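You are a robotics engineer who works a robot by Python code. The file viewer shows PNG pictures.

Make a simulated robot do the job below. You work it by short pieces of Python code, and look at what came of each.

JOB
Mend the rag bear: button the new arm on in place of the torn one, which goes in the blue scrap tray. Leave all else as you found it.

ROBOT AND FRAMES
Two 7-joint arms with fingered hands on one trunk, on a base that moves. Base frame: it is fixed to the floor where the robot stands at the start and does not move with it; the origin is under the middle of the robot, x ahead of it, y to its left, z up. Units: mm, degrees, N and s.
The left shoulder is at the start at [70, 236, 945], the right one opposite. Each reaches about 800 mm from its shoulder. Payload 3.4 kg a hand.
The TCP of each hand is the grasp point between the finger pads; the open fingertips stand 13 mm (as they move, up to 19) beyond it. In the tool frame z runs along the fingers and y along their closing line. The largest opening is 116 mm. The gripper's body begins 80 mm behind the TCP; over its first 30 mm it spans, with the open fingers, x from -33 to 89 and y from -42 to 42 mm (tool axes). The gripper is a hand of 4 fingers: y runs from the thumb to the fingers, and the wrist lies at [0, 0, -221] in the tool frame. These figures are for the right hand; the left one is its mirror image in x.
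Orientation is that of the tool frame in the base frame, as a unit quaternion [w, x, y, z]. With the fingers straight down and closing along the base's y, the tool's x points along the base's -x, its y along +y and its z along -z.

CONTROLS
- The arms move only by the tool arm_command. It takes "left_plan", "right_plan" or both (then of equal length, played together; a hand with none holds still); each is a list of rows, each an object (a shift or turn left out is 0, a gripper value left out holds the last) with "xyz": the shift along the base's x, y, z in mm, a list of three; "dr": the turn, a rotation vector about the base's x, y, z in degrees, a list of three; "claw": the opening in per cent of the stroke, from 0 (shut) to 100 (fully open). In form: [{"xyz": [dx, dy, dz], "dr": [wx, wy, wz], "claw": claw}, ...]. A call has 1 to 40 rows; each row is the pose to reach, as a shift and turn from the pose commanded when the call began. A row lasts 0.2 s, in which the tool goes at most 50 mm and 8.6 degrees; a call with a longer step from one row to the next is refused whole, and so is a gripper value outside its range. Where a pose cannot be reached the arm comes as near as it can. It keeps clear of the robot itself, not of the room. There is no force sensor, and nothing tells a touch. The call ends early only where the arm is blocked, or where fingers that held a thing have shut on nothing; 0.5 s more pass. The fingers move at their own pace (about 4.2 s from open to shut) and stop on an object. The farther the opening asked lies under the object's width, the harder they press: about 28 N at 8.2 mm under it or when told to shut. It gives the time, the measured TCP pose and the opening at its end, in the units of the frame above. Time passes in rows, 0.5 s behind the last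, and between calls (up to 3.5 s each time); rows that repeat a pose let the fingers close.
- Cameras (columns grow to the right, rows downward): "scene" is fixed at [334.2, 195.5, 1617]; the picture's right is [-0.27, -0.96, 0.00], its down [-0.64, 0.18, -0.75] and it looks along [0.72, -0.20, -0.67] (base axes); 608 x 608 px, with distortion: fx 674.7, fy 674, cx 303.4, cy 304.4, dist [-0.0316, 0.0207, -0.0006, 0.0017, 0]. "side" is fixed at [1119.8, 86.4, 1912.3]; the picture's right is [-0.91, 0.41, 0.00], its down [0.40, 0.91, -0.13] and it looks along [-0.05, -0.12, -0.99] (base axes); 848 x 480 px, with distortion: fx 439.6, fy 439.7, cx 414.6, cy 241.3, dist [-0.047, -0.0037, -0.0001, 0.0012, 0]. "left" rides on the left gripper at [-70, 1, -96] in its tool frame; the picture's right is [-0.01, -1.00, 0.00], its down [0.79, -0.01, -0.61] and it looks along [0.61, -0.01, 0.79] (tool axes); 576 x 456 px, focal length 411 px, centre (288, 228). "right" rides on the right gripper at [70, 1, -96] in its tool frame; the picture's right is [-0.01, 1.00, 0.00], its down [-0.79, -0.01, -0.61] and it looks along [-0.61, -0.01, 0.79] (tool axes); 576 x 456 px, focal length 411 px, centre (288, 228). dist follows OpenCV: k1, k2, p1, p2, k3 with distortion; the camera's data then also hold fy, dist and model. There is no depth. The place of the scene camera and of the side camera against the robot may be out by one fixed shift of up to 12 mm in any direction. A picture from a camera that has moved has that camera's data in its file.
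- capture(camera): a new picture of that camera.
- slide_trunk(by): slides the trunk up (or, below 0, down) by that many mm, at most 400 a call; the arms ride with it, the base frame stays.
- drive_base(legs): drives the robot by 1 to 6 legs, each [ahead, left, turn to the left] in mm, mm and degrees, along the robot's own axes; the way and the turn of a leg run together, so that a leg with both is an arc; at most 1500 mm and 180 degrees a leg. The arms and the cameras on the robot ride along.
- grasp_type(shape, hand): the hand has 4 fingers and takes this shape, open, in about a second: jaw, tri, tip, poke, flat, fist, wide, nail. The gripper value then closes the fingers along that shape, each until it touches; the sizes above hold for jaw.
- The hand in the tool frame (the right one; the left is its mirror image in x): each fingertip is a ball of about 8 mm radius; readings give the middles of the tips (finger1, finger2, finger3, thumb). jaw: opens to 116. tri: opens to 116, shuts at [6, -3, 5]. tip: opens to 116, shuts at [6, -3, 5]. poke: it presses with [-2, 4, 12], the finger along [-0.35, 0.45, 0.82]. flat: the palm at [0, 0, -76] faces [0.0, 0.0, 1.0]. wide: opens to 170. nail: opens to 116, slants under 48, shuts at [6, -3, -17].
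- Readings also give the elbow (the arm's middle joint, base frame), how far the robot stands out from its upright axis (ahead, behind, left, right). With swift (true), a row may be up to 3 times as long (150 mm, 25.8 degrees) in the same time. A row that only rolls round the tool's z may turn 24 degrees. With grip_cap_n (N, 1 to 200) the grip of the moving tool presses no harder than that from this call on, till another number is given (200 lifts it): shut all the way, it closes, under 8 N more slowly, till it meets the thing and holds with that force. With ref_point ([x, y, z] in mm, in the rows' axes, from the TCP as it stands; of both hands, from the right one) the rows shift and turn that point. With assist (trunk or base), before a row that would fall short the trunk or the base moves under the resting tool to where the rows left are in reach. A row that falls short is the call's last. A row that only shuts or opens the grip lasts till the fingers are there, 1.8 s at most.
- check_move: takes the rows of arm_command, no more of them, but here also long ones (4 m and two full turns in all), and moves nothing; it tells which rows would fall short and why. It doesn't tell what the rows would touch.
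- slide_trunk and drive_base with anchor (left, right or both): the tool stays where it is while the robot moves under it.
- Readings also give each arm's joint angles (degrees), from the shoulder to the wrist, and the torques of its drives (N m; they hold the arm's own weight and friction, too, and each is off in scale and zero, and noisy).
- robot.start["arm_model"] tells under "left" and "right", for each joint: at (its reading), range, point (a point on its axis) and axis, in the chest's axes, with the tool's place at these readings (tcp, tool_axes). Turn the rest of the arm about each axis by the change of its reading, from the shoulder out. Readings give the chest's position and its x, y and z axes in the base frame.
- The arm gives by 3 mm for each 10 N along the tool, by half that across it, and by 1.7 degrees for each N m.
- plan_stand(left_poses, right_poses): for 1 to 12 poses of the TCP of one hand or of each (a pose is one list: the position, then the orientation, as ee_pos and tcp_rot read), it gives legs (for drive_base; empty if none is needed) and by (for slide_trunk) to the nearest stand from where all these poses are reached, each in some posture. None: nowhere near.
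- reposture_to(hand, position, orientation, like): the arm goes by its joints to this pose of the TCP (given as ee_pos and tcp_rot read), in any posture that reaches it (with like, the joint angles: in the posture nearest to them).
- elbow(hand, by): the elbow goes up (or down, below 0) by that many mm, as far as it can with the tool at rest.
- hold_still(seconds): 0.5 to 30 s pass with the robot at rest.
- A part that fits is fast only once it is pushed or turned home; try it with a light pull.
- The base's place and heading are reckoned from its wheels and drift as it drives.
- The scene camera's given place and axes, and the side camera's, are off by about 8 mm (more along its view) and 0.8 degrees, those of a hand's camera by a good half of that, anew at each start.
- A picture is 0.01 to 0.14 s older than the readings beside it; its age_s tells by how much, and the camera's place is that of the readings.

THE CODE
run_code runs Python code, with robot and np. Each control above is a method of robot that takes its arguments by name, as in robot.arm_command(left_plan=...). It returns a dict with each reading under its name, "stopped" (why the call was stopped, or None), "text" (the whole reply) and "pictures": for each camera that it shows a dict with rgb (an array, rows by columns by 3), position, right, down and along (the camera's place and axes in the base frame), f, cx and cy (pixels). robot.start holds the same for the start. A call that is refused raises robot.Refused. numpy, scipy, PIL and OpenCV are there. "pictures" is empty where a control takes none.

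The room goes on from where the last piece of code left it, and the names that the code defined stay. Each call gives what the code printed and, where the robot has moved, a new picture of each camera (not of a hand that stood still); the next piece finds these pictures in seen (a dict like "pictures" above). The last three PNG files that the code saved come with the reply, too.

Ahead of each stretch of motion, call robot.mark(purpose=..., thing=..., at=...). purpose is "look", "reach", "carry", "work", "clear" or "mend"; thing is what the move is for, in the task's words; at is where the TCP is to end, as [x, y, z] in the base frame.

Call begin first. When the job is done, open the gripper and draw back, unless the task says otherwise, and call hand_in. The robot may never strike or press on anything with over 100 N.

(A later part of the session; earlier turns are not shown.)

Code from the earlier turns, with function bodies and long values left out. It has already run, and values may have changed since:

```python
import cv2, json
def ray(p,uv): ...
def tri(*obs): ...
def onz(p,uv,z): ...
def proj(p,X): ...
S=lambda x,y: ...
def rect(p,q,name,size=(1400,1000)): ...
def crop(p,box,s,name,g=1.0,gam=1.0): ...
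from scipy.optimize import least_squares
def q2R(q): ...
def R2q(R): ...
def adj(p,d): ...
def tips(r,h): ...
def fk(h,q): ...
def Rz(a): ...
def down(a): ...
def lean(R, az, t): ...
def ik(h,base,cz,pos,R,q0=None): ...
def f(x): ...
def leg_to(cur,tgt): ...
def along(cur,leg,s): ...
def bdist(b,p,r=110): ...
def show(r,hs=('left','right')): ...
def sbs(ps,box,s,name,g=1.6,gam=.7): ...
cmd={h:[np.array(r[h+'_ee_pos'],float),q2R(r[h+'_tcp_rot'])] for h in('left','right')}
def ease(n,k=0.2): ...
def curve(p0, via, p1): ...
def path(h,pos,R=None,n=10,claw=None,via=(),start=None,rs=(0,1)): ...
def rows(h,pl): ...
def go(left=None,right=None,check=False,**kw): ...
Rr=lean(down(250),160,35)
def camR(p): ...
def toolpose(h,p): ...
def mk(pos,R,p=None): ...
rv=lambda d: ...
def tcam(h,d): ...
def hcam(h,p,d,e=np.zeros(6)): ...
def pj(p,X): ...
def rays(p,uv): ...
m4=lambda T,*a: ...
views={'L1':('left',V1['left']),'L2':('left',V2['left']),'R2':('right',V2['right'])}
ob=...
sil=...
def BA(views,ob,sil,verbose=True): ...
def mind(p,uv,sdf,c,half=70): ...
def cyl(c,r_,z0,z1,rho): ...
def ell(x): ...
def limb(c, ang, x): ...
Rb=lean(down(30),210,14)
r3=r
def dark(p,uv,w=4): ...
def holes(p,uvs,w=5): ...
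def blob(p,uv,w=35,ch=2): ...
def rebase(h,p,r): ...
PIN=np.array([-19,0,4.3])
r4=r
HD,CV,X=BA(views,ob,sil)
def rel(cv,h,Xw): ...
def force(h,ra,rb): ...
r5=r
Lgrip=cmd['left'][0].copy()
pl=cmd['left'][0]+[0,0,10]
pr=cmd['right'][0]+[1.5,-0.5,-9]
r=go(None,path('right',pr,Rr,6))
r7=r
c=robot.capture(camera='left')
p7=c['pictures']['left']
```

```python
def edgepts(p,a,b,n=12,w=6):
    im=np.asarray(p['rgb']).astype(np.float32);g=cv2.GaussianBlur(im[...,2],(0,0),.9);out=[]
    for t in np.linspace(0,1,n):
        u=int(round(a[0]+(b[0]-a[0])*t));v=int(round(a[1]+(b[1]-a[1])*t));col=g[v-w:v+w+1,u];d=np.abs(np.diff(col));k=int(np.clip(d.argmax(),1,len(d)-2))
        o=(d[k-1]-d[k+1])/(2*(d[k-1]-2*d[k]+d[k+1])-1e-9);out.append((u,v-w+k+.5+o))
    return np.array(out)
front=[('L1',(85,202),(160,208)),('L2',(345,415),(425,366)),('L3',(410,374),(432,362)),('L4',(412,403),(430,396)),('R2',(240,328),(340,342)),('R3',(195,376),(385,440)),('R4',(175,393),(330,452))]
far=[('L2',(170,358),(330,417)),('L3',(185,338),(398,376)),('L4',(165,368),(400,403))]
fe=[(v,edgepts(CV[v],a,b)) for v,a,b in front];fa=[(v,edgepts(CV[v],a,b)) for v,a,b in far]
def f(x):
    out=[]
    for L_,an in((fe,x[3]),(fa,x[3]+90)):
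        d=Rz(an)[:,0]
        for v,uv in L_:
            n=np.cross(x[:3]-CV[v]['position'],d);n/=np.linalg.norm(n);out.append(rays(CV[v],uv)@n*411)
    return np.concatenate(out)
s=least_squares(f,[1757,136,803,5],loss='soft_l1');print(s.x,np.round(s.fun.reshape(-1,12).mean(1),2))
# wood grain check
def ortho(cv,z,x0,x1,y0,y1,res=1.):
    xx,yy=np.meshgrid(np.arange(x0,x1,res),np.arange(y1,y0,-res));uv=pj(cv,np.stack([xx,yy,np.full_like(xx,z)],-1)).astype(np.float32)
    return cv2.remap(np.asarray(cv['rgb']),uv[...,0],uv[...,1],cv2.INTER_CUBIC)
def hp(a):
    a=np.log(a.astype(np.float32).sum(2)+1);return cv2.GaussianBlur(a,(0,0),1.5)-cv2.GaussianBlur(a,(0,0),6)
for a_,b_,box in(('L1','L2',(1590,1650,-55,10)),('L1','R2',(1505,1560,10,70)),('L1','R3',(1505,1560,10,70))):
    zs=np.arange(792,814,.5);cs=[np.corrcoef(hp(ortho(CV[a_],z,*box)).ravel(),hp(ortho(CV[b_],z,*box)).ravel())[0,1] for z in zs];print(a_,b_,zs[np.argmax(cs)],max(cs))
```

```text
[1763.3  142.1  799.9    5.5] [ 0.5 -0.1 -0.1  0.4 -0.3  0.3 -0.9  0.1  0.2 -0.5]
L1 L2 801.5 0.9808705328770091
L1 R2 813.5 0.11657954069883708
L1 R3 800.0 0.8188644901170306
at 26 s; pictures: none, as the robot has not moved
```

```python
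V7=dict(seen);V7['left']=p7
rebase('left',p7,r7)
Ps=np.array([1590,-28,808.5]);o=-Rb@PIN
pL=path('left',Ps+o+[0,0,6],Rb,9,via=[np.array([1522,-137,868])+o,np.array([1610,-105,868])+o,Ps+[0,0,50]+o])+[(Ps+o+[0,0,2],Rb,None),(Ps+o,Rb,None)]
pR=path('right',cmd['right'][0]+[-.7,.2,4],Rr,4);pR+=[pR[-1]]*(len(pL)-4)
print(np.array([p[0]-o for p in pL]))
robot.mark(purpose='carry',thing='yellow button: lay it aside on the table',at=(Ps+o).round(1).tolist())
r=go(pL,pR);r8=r
print('F right',force('right',r3,r))
```

```text
[[1524.3 -135.5  851.5]
 [1540.9 -126.3  858.8]
 [1557.4 -113.3  861.6]
 [1571.6  -97.5  861.5]
 [1582.4  -79.4  858.5]
 [1589.   -60.3  852.3]
 [1591.2  -42.1  841.6]
 [1590.4  -30.   825.5]
 [1590.   -28.   814.5]
 [1590.   -28.   810.5]
 [1590.   -28.   808.5]]
t 28.4 stopped None base [1140.9, 394.6, -79.9] chest [1142.0, 395.0, 1054.4]
left [1606.3, -19.4, 817.6] [-0.032, 0.959, 0.258, 0.115] w 16.6 
  q [103.5, 59.2, -111.4, 90.2, -92.0, 90.7, -130.2] 
  tau [7.53, -0.58, 2.51, -1.53, 0.02, -0.38, 0.12] 
  tips [[-18.9, 16.6, 3.7], [19.1, 5.1, 0.5], [18.9, -5.8, 0.3], [-17.5, -16.2, 4.2]]
right [1441.1, -109.1, 852.0] [0.172, -0.547, 0.78, -0.25] w 7.2 
  q [87.4, -7.7, -90.3, 58.8, -97.3, 53.7, 8.4] 
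  tau [7.72, -1.28, 2.19, 0.04, 0.25, 0.46, 0.0] 
  tips [[18.8, 3.3, -1.3], [-18.7, 3.4, -1.5], [-18.8, -9.1, 4.9], [18.7, -10.2, 4.2]]
left err [ 1.2 -0.1  0.3] [-0.05, 0.31, 0.13]
right err [0.8 1.2 4. ] [-0.39, -0.21, -0.01]
F right [-2.1 -0.8  9.9]
at 28 s; pictures: scene, left, side
```

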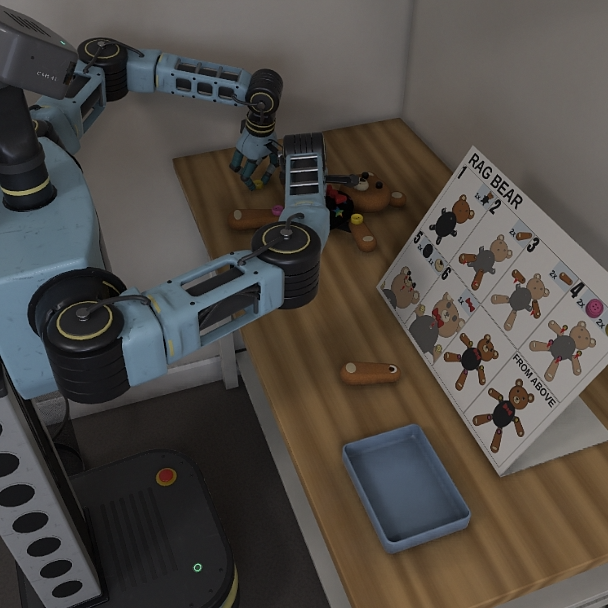

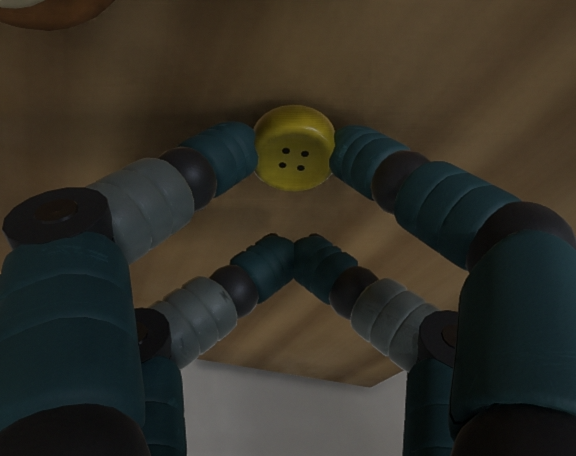

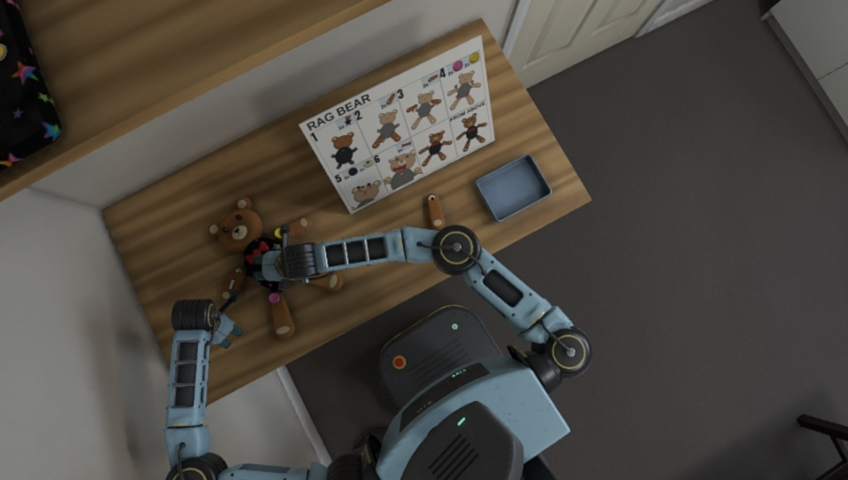

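```python
V8=dict(seen);print(toolpose('left',V8['left'])[0]+Rb@PIN)
rebase('left',V8['left'],r8);Lset=cmd['left'][0].copy()
robot.mark(purpose='clear',thing='yellow button',at=(Lset+[0,0,22]).round(1).tolist())
r=go([(Lset,Rb,42)]+path('left',Lset+[0,0,22],Rb,3));r9=r
p9=robot.capture(camera='left')['pictures']['left'];crop(p9,(130,0,460,290),3,'a.png',2.2,.7)
Ra=down(43);Ta=np.array([1519.7,-137.5,0])+36*Ra[:,0]+[0,0,858]
robot.mark(purpose='reach',thing='torn arm',at=(Ta-[0,0,40]).round(1).tolist())
r=go(path('left',Ta,Ra,7,via=[cmd['left'][0]+[-5,-15,30],Ta+[25,15,10]]));r10=r
```

```text
[1591.   -27.4  808.3]
t 31.4 stopped None base [1140.9, 394.6, -79.9] chest [1142.4, 393.7, 1054.3]
left [1606.6, -21.4, 835.5] [-0.032, 0.959, 0.258, 0.115] w 48.7 
  q [106.7, 58.9, -112.4, 90.1, -90.4, 92.4, -130.7] 
  tau [10.63, -2.39, 4.77, -1.91, -0.08, 0.1, 0.12] 
  tips [[-19.4, 32.1, 5.4], [19.1, 32.2, 4.9], [18.8, -32.3, 5.2], [-19.2, -33.3, 5.2]]
left err [ 0.4 -2.5 -3.7] [-0.05, 0.31, 0.13]
right err [0.8 1.1 4. ] [-0.37, -0.06, -0.02]
t 33.3 stopped None base [1140.9, 394.6, -79.9] chest [1142.3, 393.4, 1054.3]
left [1547.4, -113.4, 855.9] [0.0, 0.93, 0.367, -0.002] w 48.6 
  q [101.5, 44.6, -104.5, 69.8, -80.0, 86.8, -123.1] 
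  tau [12.87, -0.55, 4.46, -1.33, -0.04, -0.11, 0.18] 
  tips [[-19.4, 32.1, 5.4], [19.1, 32.2, 4.9], [18.8, -32.3, 5.2], [-19.2, -33.3, 5.2]]
left err [ 1.4 -0.5 -2.1] [-0.08, 0.21, 0.07]
right err [0.8 1.1 4. ] [-0.37, -0.06, -0.02]
at 33 s; pictures: scene, left, side, a.png
```

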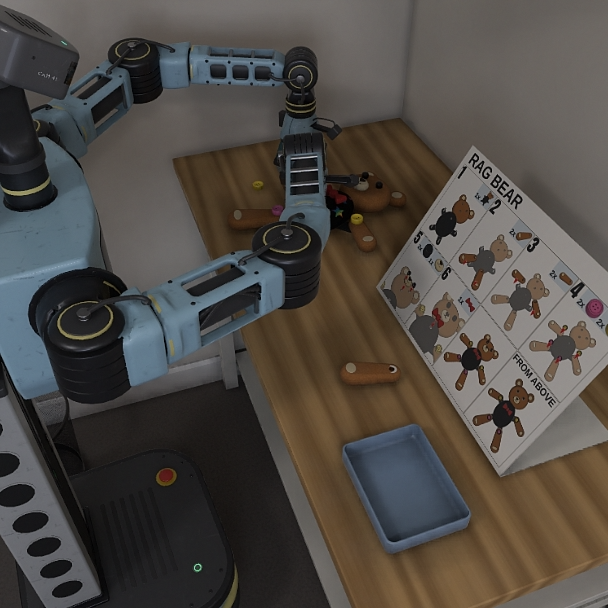

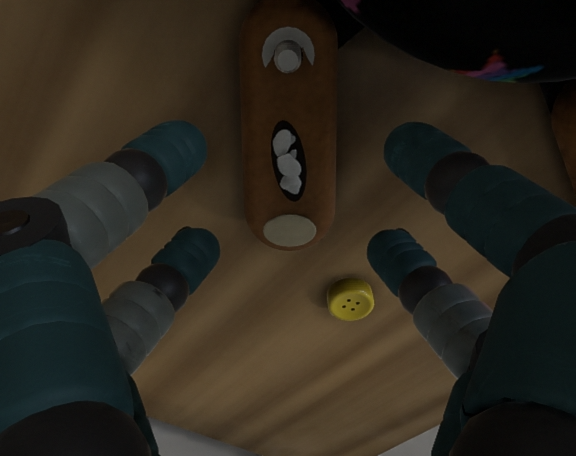

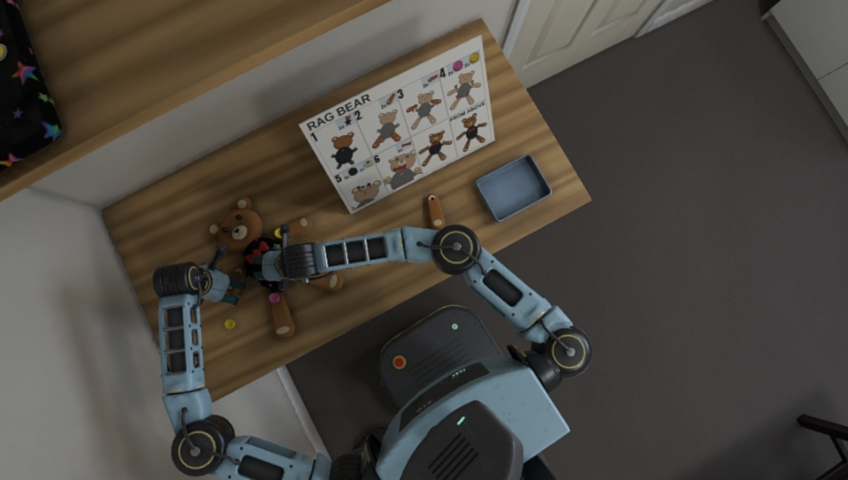

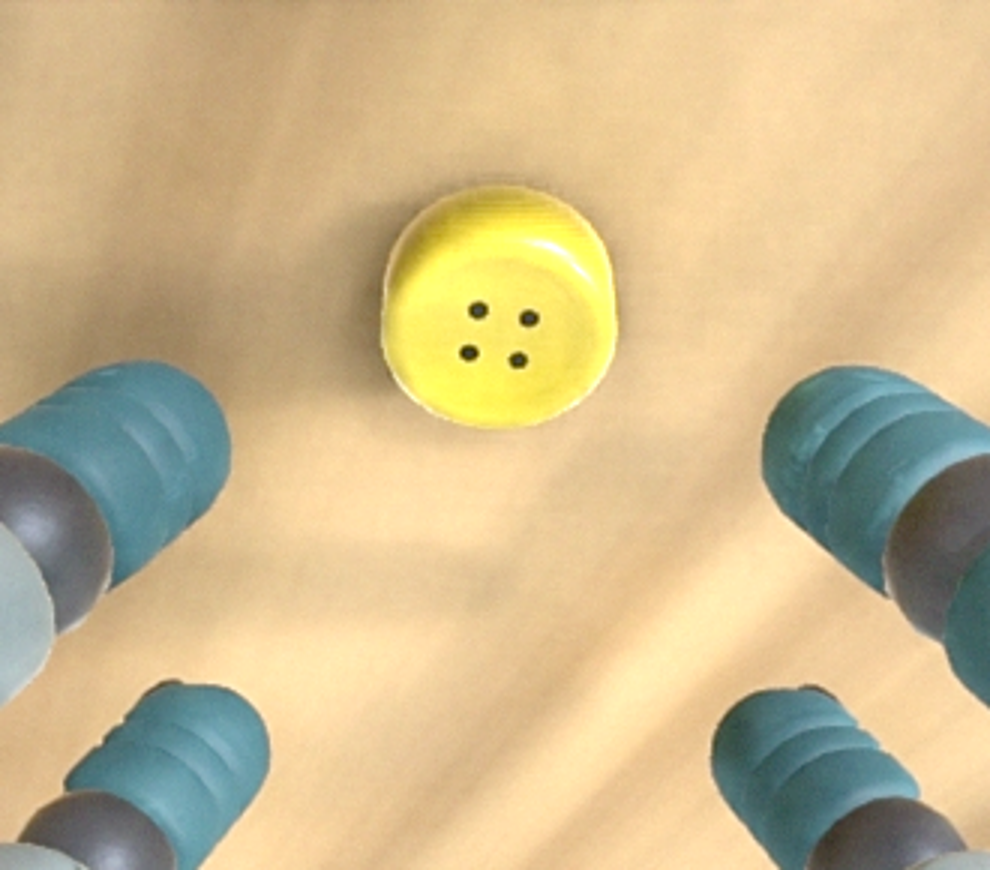

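```python
V10=dict(seen)
A=crop(V10['left'],(235,0,345,100),12,'a.png',2.2,.7)
views.update(L9=('left',p9),L10=('left',V10['left']))
ob['btn2']={'L9':holes(p9,[(289,103),(306,106),(286,117),(302,120)]),'L10':holes(V10['left'],[(349,300),(358,303),(344,306),(353,309)],3)}
HD,CV,X=BA(views,ob,sil)
print(toolpose('left',p9)[0],toolpose('left',V10['left'])[0],cmd['left'][0])
pw=blob(V10['left'],(290,230));print('paw',onz(CV['L10'],pw,X['paw'][2]))
for z in(827,828,829,830):print(onz(CV['L10'],(287.5,61),z))
```

```text
[[288.98, 103.04], [305.9, 105.73], [285.91, 117.18], [302.31, 119.69]]
[[348.38, 299.98], [357.32, 302.72], [343.57, 306.21], [352.42, 308.88]]
cost 19.702987354141463 rad 7.422498649654513
left [-1.78, 1.11, -2.96, -0.14, 0.43, 0.19] [0.35, 0.39, 0.56, 0.15, 0.13, 0.14]
right [-0.72, 0.74, 1.71, -0.44, 0.21, 0.16] [0.85, 1.0, 0.98, 0.2, 0.2, 0.23]
L1 [-0.13, -0.04, 0.08, -0.0, 0.02, 0.07]
L2 [-0.24, 0.12, -0.21, 0.01, 0.09, 0.0]
R2 [-0.28, 0.02, -0.16, 0.0, 0.03, -0.01]
L3 [0.27, -0.35, -0.01, -0.02, -0.01, -0.02]
R3 [-0.14, -0.05, -0.14, 0.0, 0.02, -0.0]
L4 [0.1, 0.26, 0.18, -0.0, -0.0, -0.04]
R4 [0.43, 0.04, 0.27, 0.0, 0.0, -0.02]
L9 [-0.55, 0.05, -0.32, 0.01, 0.02, -0.01]
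L10 [0.55, -0.05, 0.32, 0.04, -0.06, -0.08]
btn [1519.8 -136.9  832. ] [0.6 0.4 1. ] raw [1516.  -137.4  837.5]
pinkFar [1454.4  -42.4  832.9] [0.6 0.7 1. ] raw [1452.9  -45.7  837.5]
pinkNear [1370.9  -76.3  833.2] [0.6 0.8 1.4] raw [1370.6  -78.9  838.2]
paw [1567.6  -93.3  827.1] [0.8 0.6 0.9] raw [1563.   -95.1  830.7]
blue [1440.8 -103.7  845.2] [0.5 0.6 1. ] raw [1440.  -105.1  848.7]
green [1425.1  -88.   845. ] [0.5 0.7 1. ] raw [1424.4  -89.8  847.3]
pinkS [1450.7  -74.2  840. ] [0.5 0.9 1.6] raw [1449.6  -77.7  844.7]
pinkC [1433.8 -131.7  844.4] [1.6 0.6 2.2] raw [1432.3 -132.3  849.9]
btn2 [1591.7  -28.8  811.8] [1.1 0.9 1.6] raw [1592.   -26.1  807.2]
[1607.3  -20.6  838.1] [1546.4 -112.8  856. ] [1546.  -112.9  858. ]
blob [289.64, 230.57] 53.0 31.75
paw [1569.2  -93.4  827.1]
[1522.6 -138.4  827. ]
[1522.4 -138.6  828. ]
[1522.2 -138.8  829. ]
[1522. -139.  830.]
at 33 s; pictures: a.png
```

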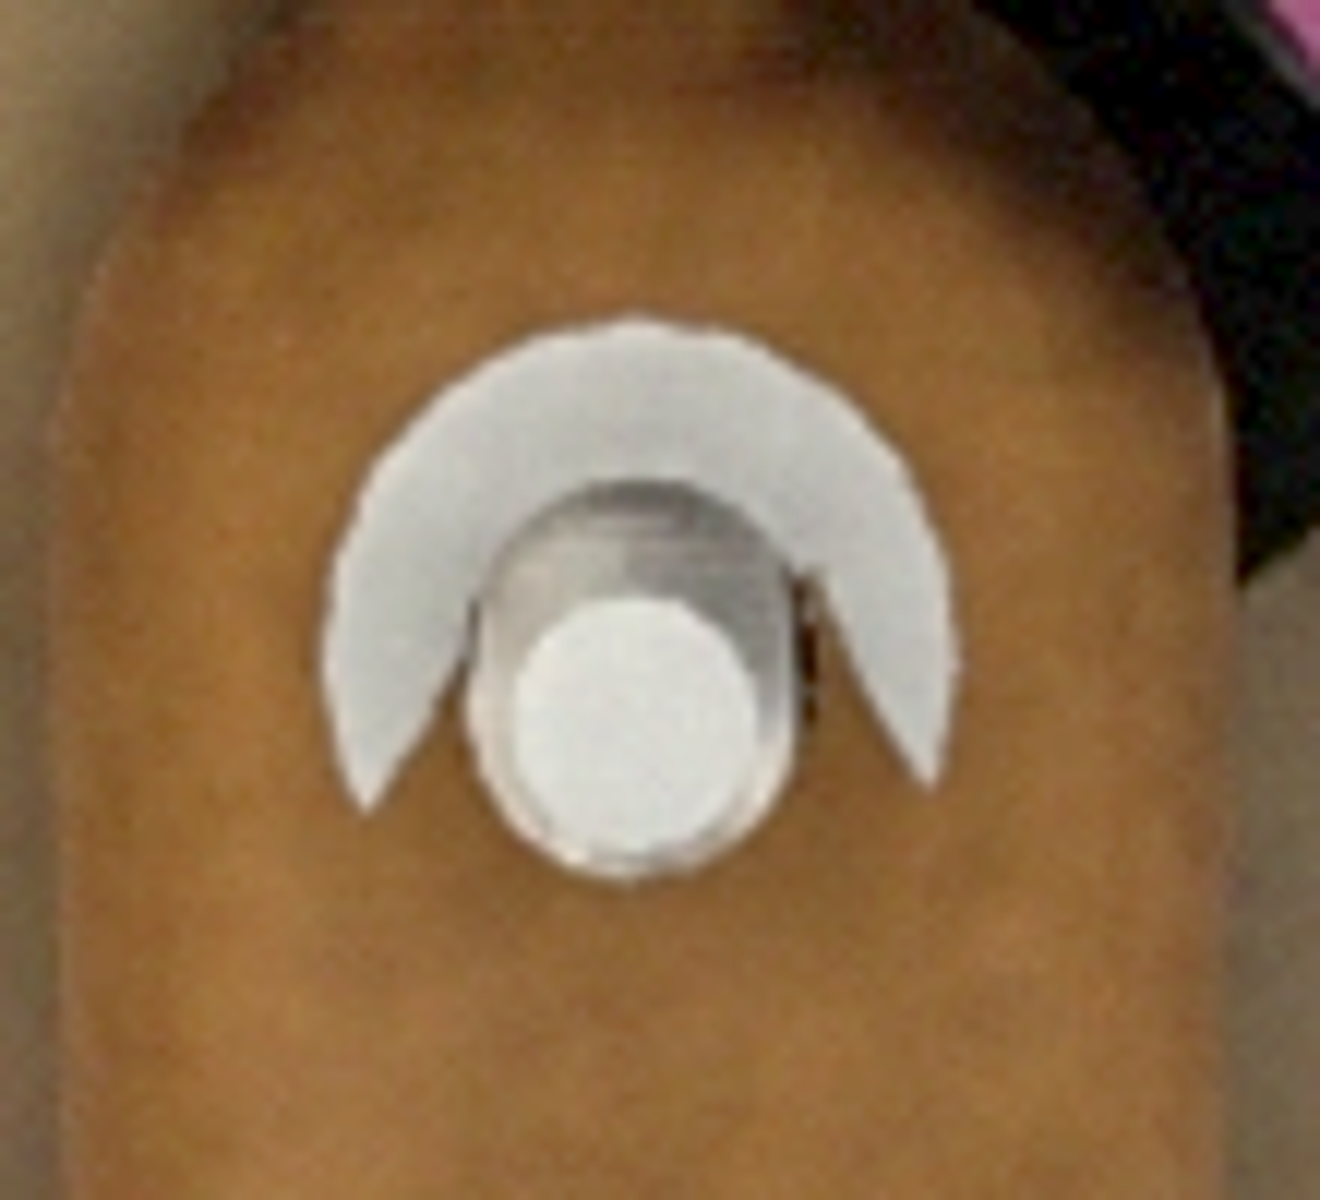

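```python
del ob['btn2'];del views['L9']
HD,CV,X=BA(views,ob,sil,False)
def cap(h='left'):
    c=robot.capture(camera=h);p=c['pictures'][h];return hcam(h,p,HD[h]),p,c
cv,p,c=cap();print(toolpose('left',p)[0],c.get('t'),c.get('left_ee_pos'),blob(p,(290,230)))
views['L10']=('left',p);p10=p
post=onz(cv,A(635,726),829);pawT=onz(cv,blob(p,(290,230)),X['paw'][2]);angT=np.degrees(np.arctan2(*(pawT-post)[1::-1]));print(post,pawT,angT)
rebase('left',p,r10)
Ra=down(angT);Tg=np.r_[post[:2],818.5]+36*Ra[:,0]
robot.mark(purpose='reach',thing='torn arm',at=Tg.round(1).tolist())
r=go(path('left',Tg,Ra,5)+[(Tg,Ra,22)]*2);r11=r
```

```text
blob [290.11, 231.78] 53.25 31.5
[1546.8 -112.6  855.8] None None (np.float64(290.11101981406705), np.float64(231.78035496290732))
blob [290.11, 231.78] 53.25 31.5
[1521.9 -139.   829. ] [1568.9  -92.9  826.9] 44.4328108013222
t 38.1 stopped None base [1140.9, 394.6, -79.9] chest [1142.3, 393.4, 1054.3]
left [1547.3, -114.6, 818.4] [-0.002, 0.926, 0.377, -0.001] w 30.4 
  q [97.6, 44.4, -105.2, 69.5, -81.2, 82.6, -122.0] 
  tau [13.4, -0.82, 4.24, -1.48, 0.02, -0.02, 0.06] 
  tips [[-19.1, 22.3, 4.2], [19.1, 22.0, 4.1], [18.7, -21.4, 2.9], [-18.8, -20.9, 3.5]]
left err [-0.3 -0.8 -0.1] [0.17, 0.19, -0.13]
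right err [0.9 1.1 4. ] [-0.37, -0.06, -0.02]
at 38 s; pictures: scene, left, side
```

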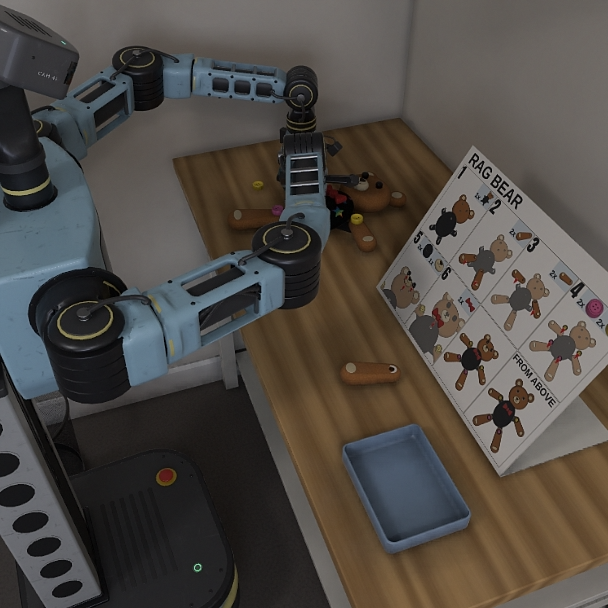

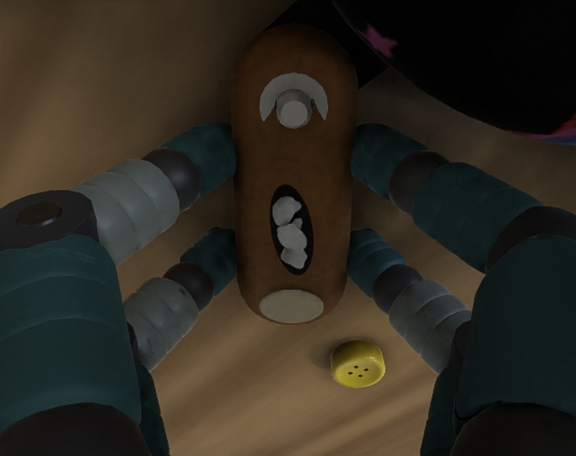

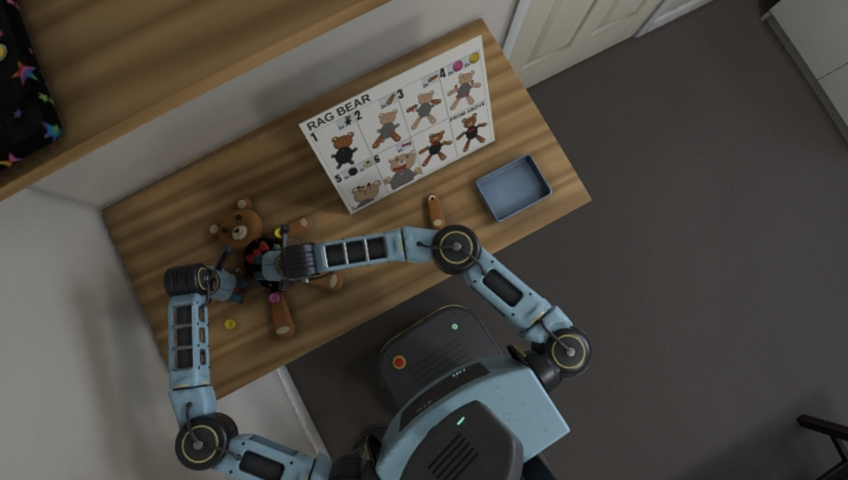

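```python
cv11,p11,_=cap();print(toolpose('left',p11)[0],toolpose('left',seen['left'])[0])
B=crop(p11,(240,50,350,150),12,'a.png',2.2,.7)
A2=crop(p10,(235,0,345,100),12,'b.png',2.2,.7)
robot.mark(purpose='work',thing='torn arm: lift it off its post',at=(Tg+[0,0,38]).round(1).tolist())
r=go(path('left',Tg+[0,0,38],Ra,9));r12=r;print(force('left',r11,r))
```

```text
[1546.6 -113.8  818.9] [1546.6 -113.8  818.9]
t 42.4 stopped None base [1140.9, 394.6, -79.9] chest [1141.6, 393.4, 1055.9]
left [1547.9, -115.6, 854.4] [-0.002, 0.926, 0.377, -0.001] w 30.4 
  q [101.8, 44.2, -105.5, 69.1, -79.4, 86.1, -122.5] 
  tau [14.12, -1.57, 4.85, -2.06, 0.08, 0.02, 0.18] 
  tips [[-19.6, 21.5, 4.2], [19.1, 22.0, 4.1], [18.7, -21.4, 2.9], [-19.1, -21.7, 3.8]]
left err [ 0.3 -1.8 -2.1] [0.17, 0.19, -0.13]
right err [0.9 1.1 4. ] [-0.37, -0.06, -0.02]
[ 0.2  0.  -2. ]
at 42 s; pictures: scene, left, side, a.png, b.png
```

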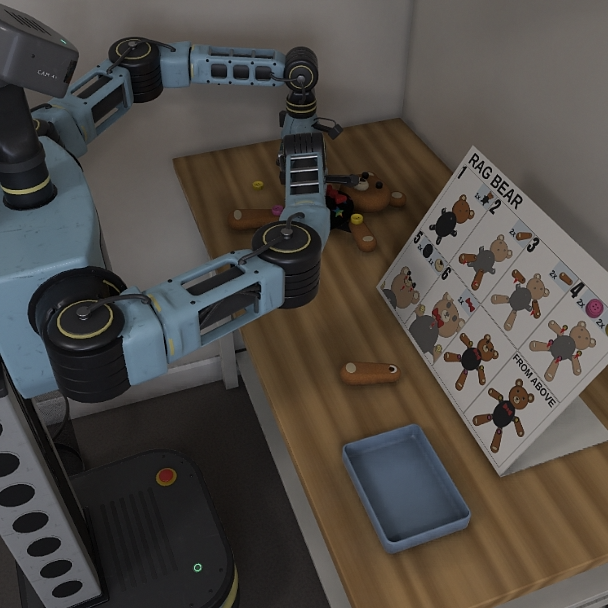

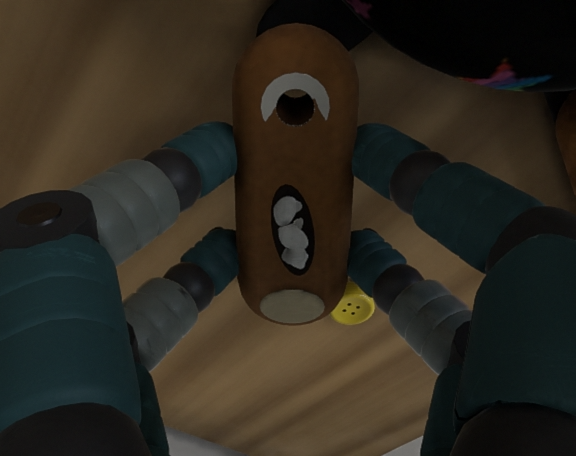

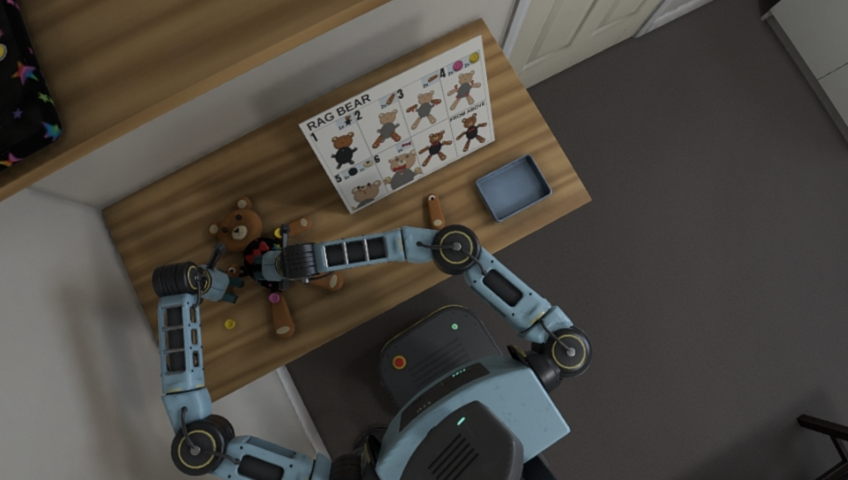

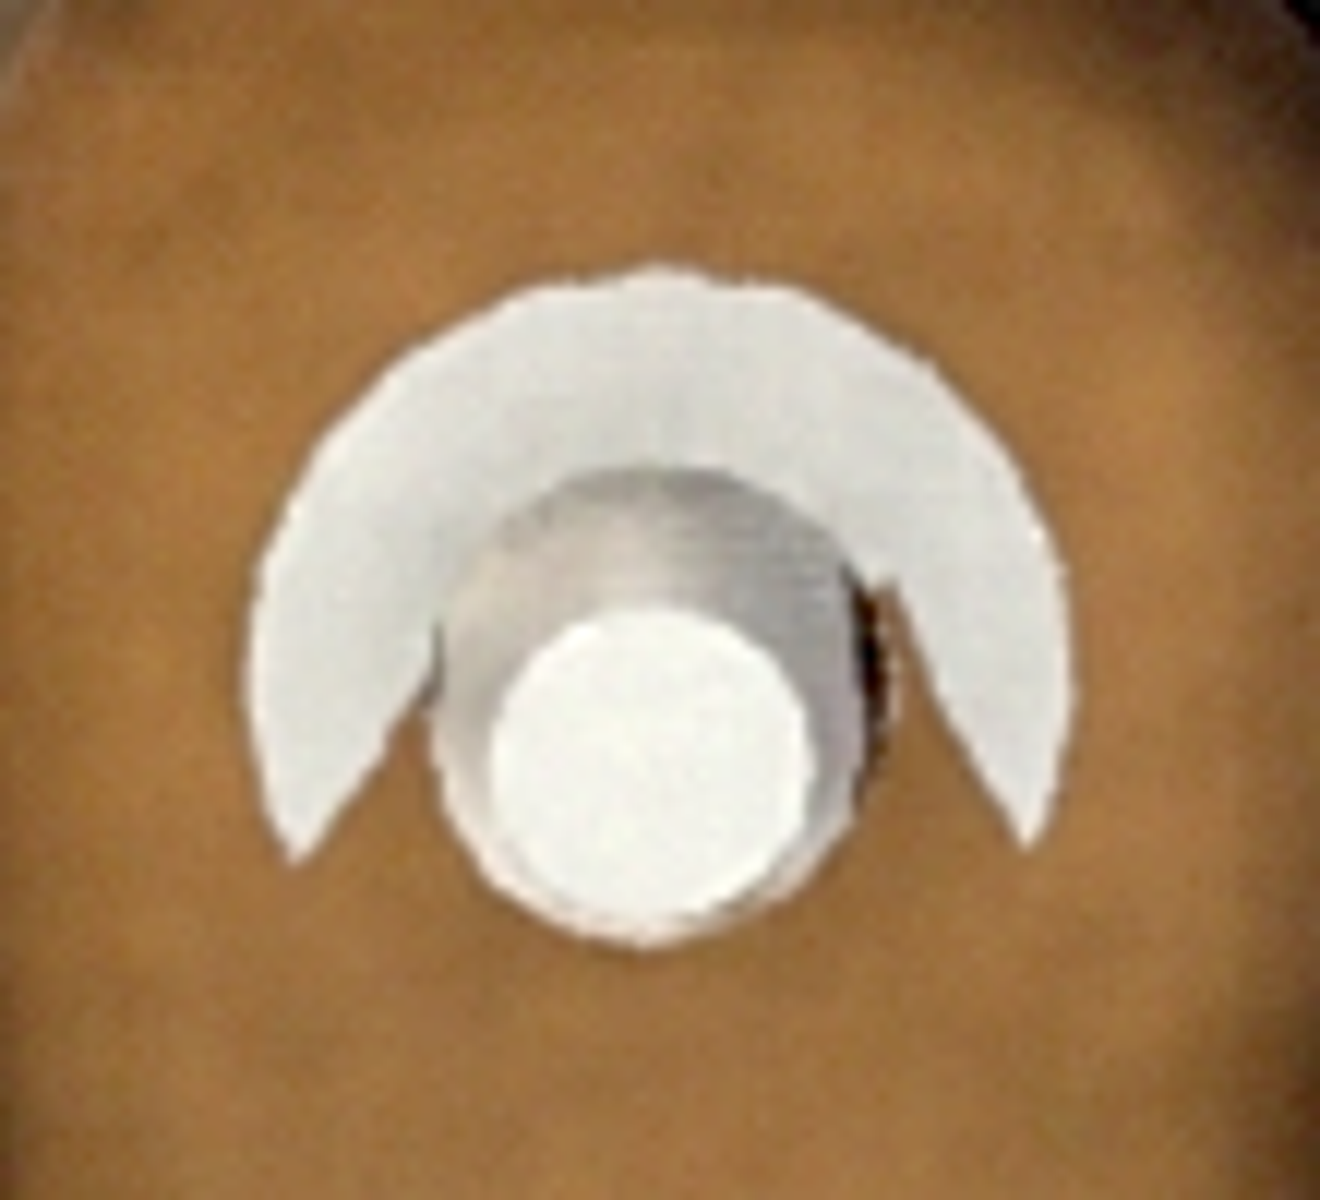

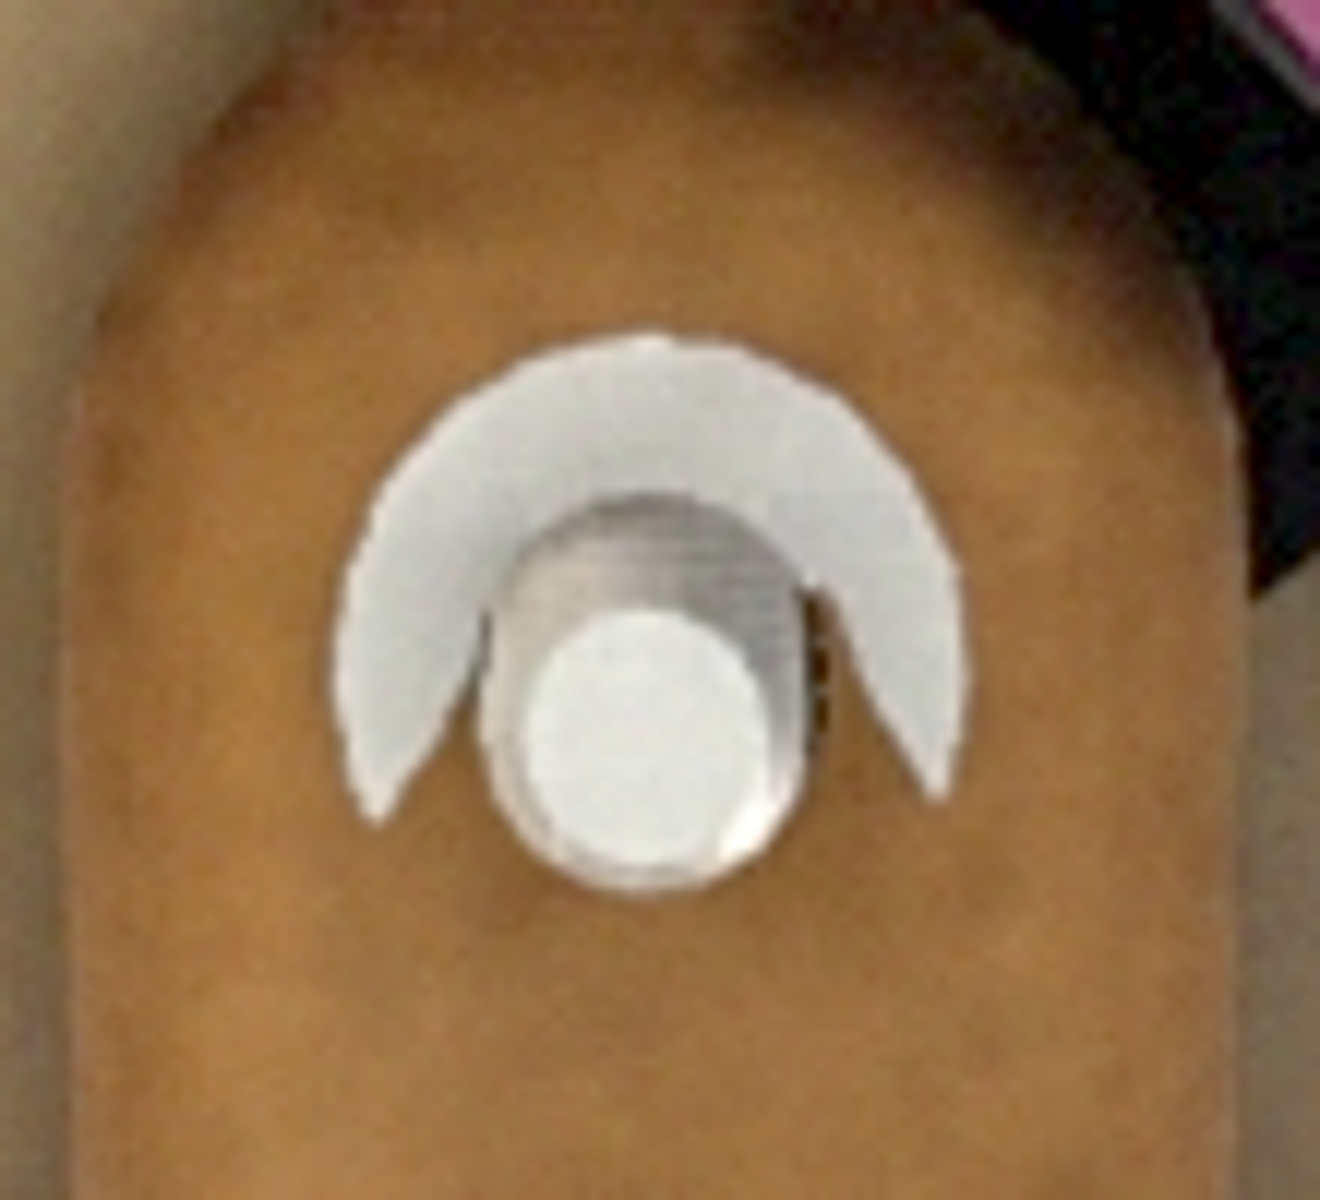

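```python
cv12,p12,_=cap();print(toolpose('left',p12)[0])
views.update(L11=('left',p11),L12=('left',p12))
ob['post']={'L10':A2(646,738),'L11':B(652,762)}
ob['ringL']={'L10':A2(376,826),'L11':B(295,864)};ob['ringR']={'L10':A2(938,804),'L11':B(1029,851)}
ob['paw2']={'L10':blob(p10,(290,230)),'L11':blob(p11,(291,305),42)}
ob['btn2']={'L10':holes(p10,[(349,301),(358,304),(344,307),(353,310)],3),'L11':holes(p11,[(356,367),(366,370),(351,373),(361,376)],3),'L12':holes(p12,[(349,303),(358,306),(344,309),(353,312)],3)}
HD,CV,X=BA(views,ob,sil)
for k in('post','ringL','ringR','paw2'): print(k,np.round(rel(CV['L11'],'left',X[k]),2).tolist())
edge=np.linspace([610,31],[1763,142],60)
for base in[(1000,392,-100),(990,385,-98),(1010,395,-103)]:
    print(base,bdist(np.array(base),edge))
    for nm,pp,RR in(('tray',(797,-79,822),down(15)),('trayup',(797,-79,905),down(15)),('new',(1008,-96,818),down(81)),('post',Tg,Ra),('postup',Tg+[15,15,45],Ra),('btn',Lgrip,Rb),('btn2',Lset,Rb)): print('  ',nm,*ik('left',base,1054,pp,RR,r12['left_joint angles']))
rp=cmd['right'][0];lp=cmd['left'][0]
pR=[(rp+[-1,0,9],Rr,None),(rp+[-3,1,25],Rr,None)];pR+=path('right',(815,-50,950),down(215),17,via=[rp+[-60,20,100]],start=pR[-1][:2])
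pL=[(lp+[0,0,5],Ra,None),(lp+[0,0,16],Ra,None)];pL+=path('left',(1115,-116,900),down(36),17,via=[lp+[0,0,75],lp+[-60,0,60]],start=pL[-1][:2])
print(np.c_[[p[0] for p in pL],[p[0] for p in pR]])
go(pL,pR,check=True)
```

```text
[1548.3 -114.2  855.2]
blob [290.11, 231.78] 53.25 31.5
blob [291.88, 306.45] 64.25 33.5
[[348.62, 301.46], [357.55, 304.21], [343.76, 307.78], [352.66, 310.41]]
[[355.69, 366.44], [365.85, 369.28], [349.88, 372.6], [359.89, 375.36]]
[[348.4, 303.98], [357.14, 306.82], [343.36, 310.08], [352.06, 312.85]]
cost 17.4855238097459 rad 7.457873416819485
left [-1.47, 1.31, -2.82, -0.12, 0.34, 0.06] [0.37, 0.39, 0.56, 0.15, 0.14, 0.14]
right [-0.6, 0.59, 1.89, -0.42, 0.21, 0.04] [0.85, 1.0, 0.98, 0.2, 0.2, 0.23]
L1 [-0.11, 0.0, 0.07, 0.01, 0.01, 0.06]
L2 [-0.18, 0.1, -0.17, 0.0, 0.07, 0.01]
R2 [-0.26, -0.01, -0.17, -0.01, 0.04, -0.0]
L3 [0.22, -0.36, -0.03, -0.02, -0.01, -0.02]
R3 [-0.14, -0.04, -0.14, 0.01, 0.02, 0.0]
L4 [0.05, 0.25, 0.16, 0.0, -0.0, -0.04]
R4 [0.42, 0.05, 0.28, 0.0, -0.0, -0.02]
L10 [0.25, -0.02, 0.03, -0.01, -0.03, 0.02]
L11 [-0.07, -0.08, -0.01, 0.01, 0.01, -0.06]
L12 [-0.18, 0.1, -0.02, 0.0, 0.01, 0.03]
btn [1519.7 -136.9  832. ] [0.6 0.4 1. ] raw [1516.  -137.4  837.5]
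pinkFar [1454.2  -42.7  832.8] [0.6 0.7 1. ] raw [1452.9  -45.7  837.5]
pinkNear [1370.8  -76.7  833.1] [0.6 0.8 1.4] raw [1370.6  -78.9  838.2]
paw [1567.5  -93.2  826.9] [0.8 0.6 0.9] raw [1563.   -95.1  830.7]
blue [1440.8 -103.9  845.1] [0.5 0.6 1. ] raw [1440.  -105.1  848.7]
green [1425.   -88.2  845. ] [0.5 0.7 1. ] raw [1424.4  -89.8  847.3]
pinkS [1450.6  -74.4  839.9] [0.5 0.9 1.6] raw [1449.6  -77.7  844.7]
pinkC [1433.9 -131.9  844.3] [1.6 0.6 2.2] raw [1432.3 -132.3  849.9]
post [1522.4 -138.4  827.8] [0.9 0.9 3.5] raw [1521.  -137.4  828.1]
ringL [1528.6 -141.9  828. ] [1.  0.8 3.4] raw [1526.9 -140.9  828.7]
ringR [1518.5 -132.1  828.2] [0.7 1.  3.3] raw [1517.4 -131.1  827.7]
paw2 [1567.5  -94.2  829.6] [1.3 1.3 2.1] raw [1565.9  -93.4  827.7]
btn2 [1592.4  -27.   810.2] [1.8 2.5 2.4] raw [1591.1  -26.1  807.2]
post [-34.43, 0.73, -8.75]
ringL [-32.44, 7.53, -9.0]
ringR [-32.9, -6.51, -9.19]
paw2 [28.67, 0.44, -10.89]
(1000, 392, -100) 27.91605579460827
   tray [ 91.  -17.2 -95.4  42.3 -85.   87.  -95.7] 0.0 [1070.6   54.8 1056.9]
   trayup [101.8 -18.7 -95.7  38.7 -75.5  93.  -97.8] 0.0 [1065.4   63.7 1103.5]
   new [  97.3   29.7 -101.8   93.8  -84.    81.6  -26. ] 0.0 [1287.1   19.4 1081. ]
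   post [  79.5   84.   -81.    65.9  -90.5   88.4 -143.7] 0.0 [1476.2  182.5 1048.5]
   postup [  82.2   86.4  -75.7   66.3  -93.1   95.9 -145.9] 0.0 [1480.3  193.3 1055.3]
   btn [  95.1   76.   -97.1   65.9 -100.2   95.6 -150.7] 0.0 [1459.3  147.8 1059.3]
   btn2 [  76.6   99.   -83.    81.8 -100.    89.8 -156.5] 0.0 [1493.8  250.5 1061. ]
(990, 385, -98) 25.132760420435687
   tray [ 91.4 -17.1 -95.7  45.3 -84.7  86.7 -94.8] 0.0 [1072.7   50.3 1058.3]
   trayup [102.5 -18.4 -95.9  42.1 -74.6  92.4 -96.8] 0.0 [1068.1   59.  1106.4]
   new [  97.4   28.8 -101.9   94.5  -83.9   81.4  -26.5] 0.0 [1286.    21.6 1082. ]
   post [  81.5   81.4  -82.8   63.8  -90.7   88.6 -145.2] 0.0 [1468.7  180.6 1047.9]
   postup [  87.4   83.8  -81.1   64.2  -93.1   95.7 -147.4] 0.0 [1472.9  191.2 1056.2]
   btn [  95.4   73.6  -97.8   64.1  -99.9   95.1 -152. ] 0.0 [1452.   146.9 1060.5]
   btn2 [  69.6   96.6  -76.4   80.   -99.6   89.3 -157.7] 0.0 [1487.1  248.8 1061.9]
(1010, 395, -103) 25.79569000907327
   tray [ 91.3 -14.3 -95.9  43.9 -84.5  86.7 -94. ] 0.0 [1074.4   46.6 1058.1]
   trayup [102.  -15.7 -96.4  40.5 -75.1  92.7 -96. ] 0.0 [1069.8   55.4 1104.9]
   new [  97.1   32.6 -101.6   95.3  -84.5   81.8  -24.3] 0.0 [1290.7   10.7 1079.8]
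   post [  52.6   89.2  -54.8   69.7  -89.8   87.9 -142.2] 0.0 [1484.2  184.2 1050.8]
   postup [  65.7   92.1  -61.2   70.1  -90.8   94.7 -144.4] 0.0 [1488.   195.8 1060.6]
   btn [  90.7   81.2  -91.2   69.8 -101.8   97.  -149.2] 0.0 [1468.6  148.6 1054.7]
   btn2 [  74.8  104.   -82.9   84.8  -98.5   88.6 -155.3] 0.0 [1498.6  250.8 1067.7]
[[1547.6 -113.8  861.5 1439.3 -110.3  857. ]
 [1547.6 -113.8  872.5 1437.3 -109.3  873. ]
 [1546.5 -113.8  884.5 1425.3 -106.2  884.2]
 [1535.7 -113.8  901.8 1399.8 -101.7  897.8]
 [1508.7 -113.9  911.5 1361.7  -96.5  910.3]
 [1478.6 -114.   914.3 1320.7  -91.8  919.4]
 [1448.4 -114.2  914.7 1279.3  -87.5  926.2]
 [1418.2 -114.3  914.2 1237.5  -83.5  931.6]
 [1388.  -114.5  913.1 1195.6  -79.7  935.8]
 [1357.8 -114.6  911.8 1153.7  -76.   939.3]
 [1327.6 -114.8  910.4 1111.6  -72.5  942. ]
 [1297.4 -114.9  908.9 1069.5  -69.1  944.3]
 [1267.2 -115.1  907.3 1027.4  -65.8  946. ]
 [1237.  -115.3  905.8  985.3  -62.5  947.4]
 [1206.8 -115.5  904.3  943.2  -59.3  948.5]
 [1176.6 -115.6  902.8  901.   -56.2  949.2]
 [1147.8 -115.8  901.5  860.8  -53.3  949.7]
 [1127.  -115.9  900.5  831.7  -51.2  949.9]
 [1115.  -116.   900.   815.   -50.   950. ]]
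left max step 30.22939285857686 0.55892697937513
right max step 42.27165517068932 3.254770302123946
every row is in reach
left fingertips at the last pose, as now bent (base frame): [[1112.0, -146.0, 896.0], [1143.0, -124.0, 896.0], [1117.0, -89.0, 896.0], [1087.0, -112.0, 896.0]]
right fingertips at the last pose, as now bent (base frame): [[799.0, -59.0, 951.0], [830.0, -38.0, 951.0], [838.0, -48.0, 945.0], [806.0, -69.0, 946.0]]
at 46 s; pictures: scene, side
```

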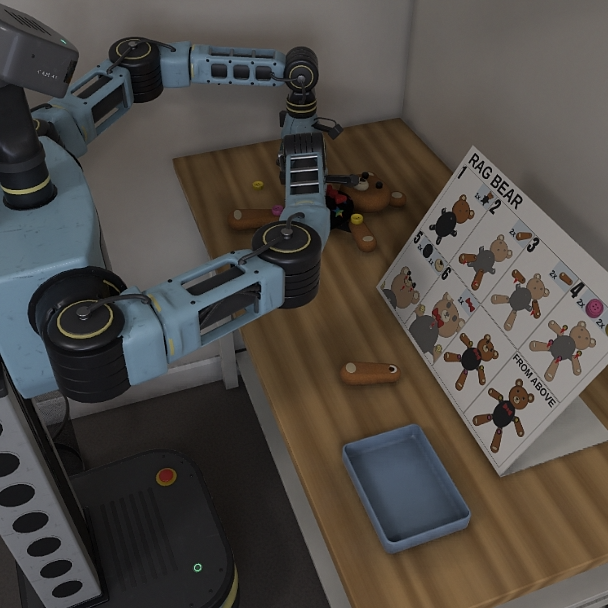

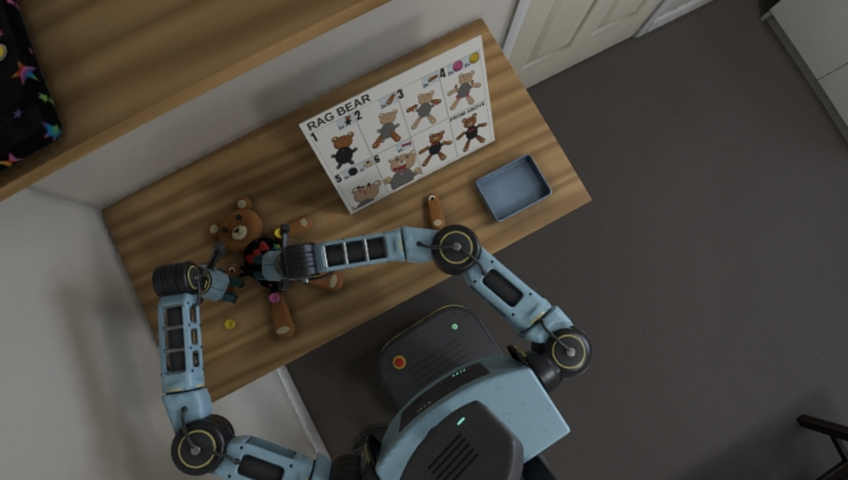

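```python
pR=[(rp+[-1,0,9],Rr,None),(rp+[-3,1,25],Rr,None)];pR+=path('right',(800,-40,950),down(215),17,via=[rp+[-60,20,100]],start=pR[-1][:2])
pL=[(lp+[0,0,5],Ra,None),(lp+[0,0,16],Ra,None)];pL+=path('left',(1086,-93,895),down(29),17,via=[lp+[0,0,75],lp+[-60,0,60]],start=pL[-1][:2])
robot.mark(purpose='carry',thing='torn arm to the blue scrap tray',at=[797,-79,822])
r=go(pL,pR);r13=r
if r['stopped'] is None:
    r=robot.drive_base(legs=[leg_to(r['robot x, y, heading'],(970,381,-94))]);show(r);print(r['text'][-200:]);r14=r
```

```text
t 51.7 stopped None base [1140.9, 394.6, -79.9] chest [1138.8, 392.0, 1054.7]
left [1085.1, -96.3, 895.6] [-0.001, 0.968, 0.25, 0.0] w 30.8 
  q [102.8, -18.3, -96.7, 47.0, -74.0, 90.5, -96.4] 
  tau [12.59, 2.08, 2.98, -2.49, 0.0, -0.01, 0.12] 
  tips [[-19.6, 21.5, 4.2], [19.1, 22.0, 4.1], [18.7, -21.4, 2.9], [-19.1, -21.7, 3.8]]
right [800.3, -40.8, 951.7] [0.001, -0.303, 0.953, -0.002] w 10.3 
  q [101.5, 89.4, -79.4, 114.1, -80.6, 109.7, 1.1] 
  tau [5.47, -1.42, 5.51, -0.51, -0.03, 0.05, 0.05] 
  tips [[18.7, 9.3, 2.1], [-18.4, 8.5, 2.0], [-19.5, -7.4, 3.5], [19.5, -9.9, 2.5]]
left err [-0.9 -3.3  0.6] [0.11, 0.03, -0.04]
right err [ 0.3 -0.8  1.7] [-0.18, -0.18, 0.28]
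t 54.2 stopped None base [972.1, 381.7, -93.8] chest [970.2, 377.1, 1054.5]
left [800.8, -82.6, 894.1] [-0.001, 0.991, 0.133, 0.0] w 30.4 
  q [102.7, -18.2, -96.6, 47.1, -73.9, 90.4, -96.3] 
  tau [12.92, 2.13, 3.06, -1.96, 0.06, -0.06, 0.13] 
  tips [[-19.6, 21.5, 4.2], [19.1, 22.0, 4.1], [18.7, -21.4, 2.9], [-18.3, -22.2, 3.3]]
right [538.2, 38.5, 950.9] [0.002, -0.187, 0.982, -0.001] w 10.4 
  q [101.4, 89.6, -79.4, 114.2, -80.6, 109.7, 1.1] 
  tau [5.43, -1.52, 5.49, -0.44, -0.03, 0.08, 0.07] 
  tips [[19.6, 3.4, -1.1], [-19.4, 5.6, -0.2], [-18.8, -4.9, 0.8], [18.9, -5.7, 0.9]]
ing: [972.1, 381.7, -93.8]
stands out: [538.0, 263.0, 300.0, 573.0]
chest position: [970.2, 377.1, 1054.5]
chest axes: [[-0.0643, -0.9979, -0.0024], [0.9979, -0.0643, 0.0024], [-0.0025, -0.0022, 1.0]]
at 54 s; pictures: scene, right, left, side
```

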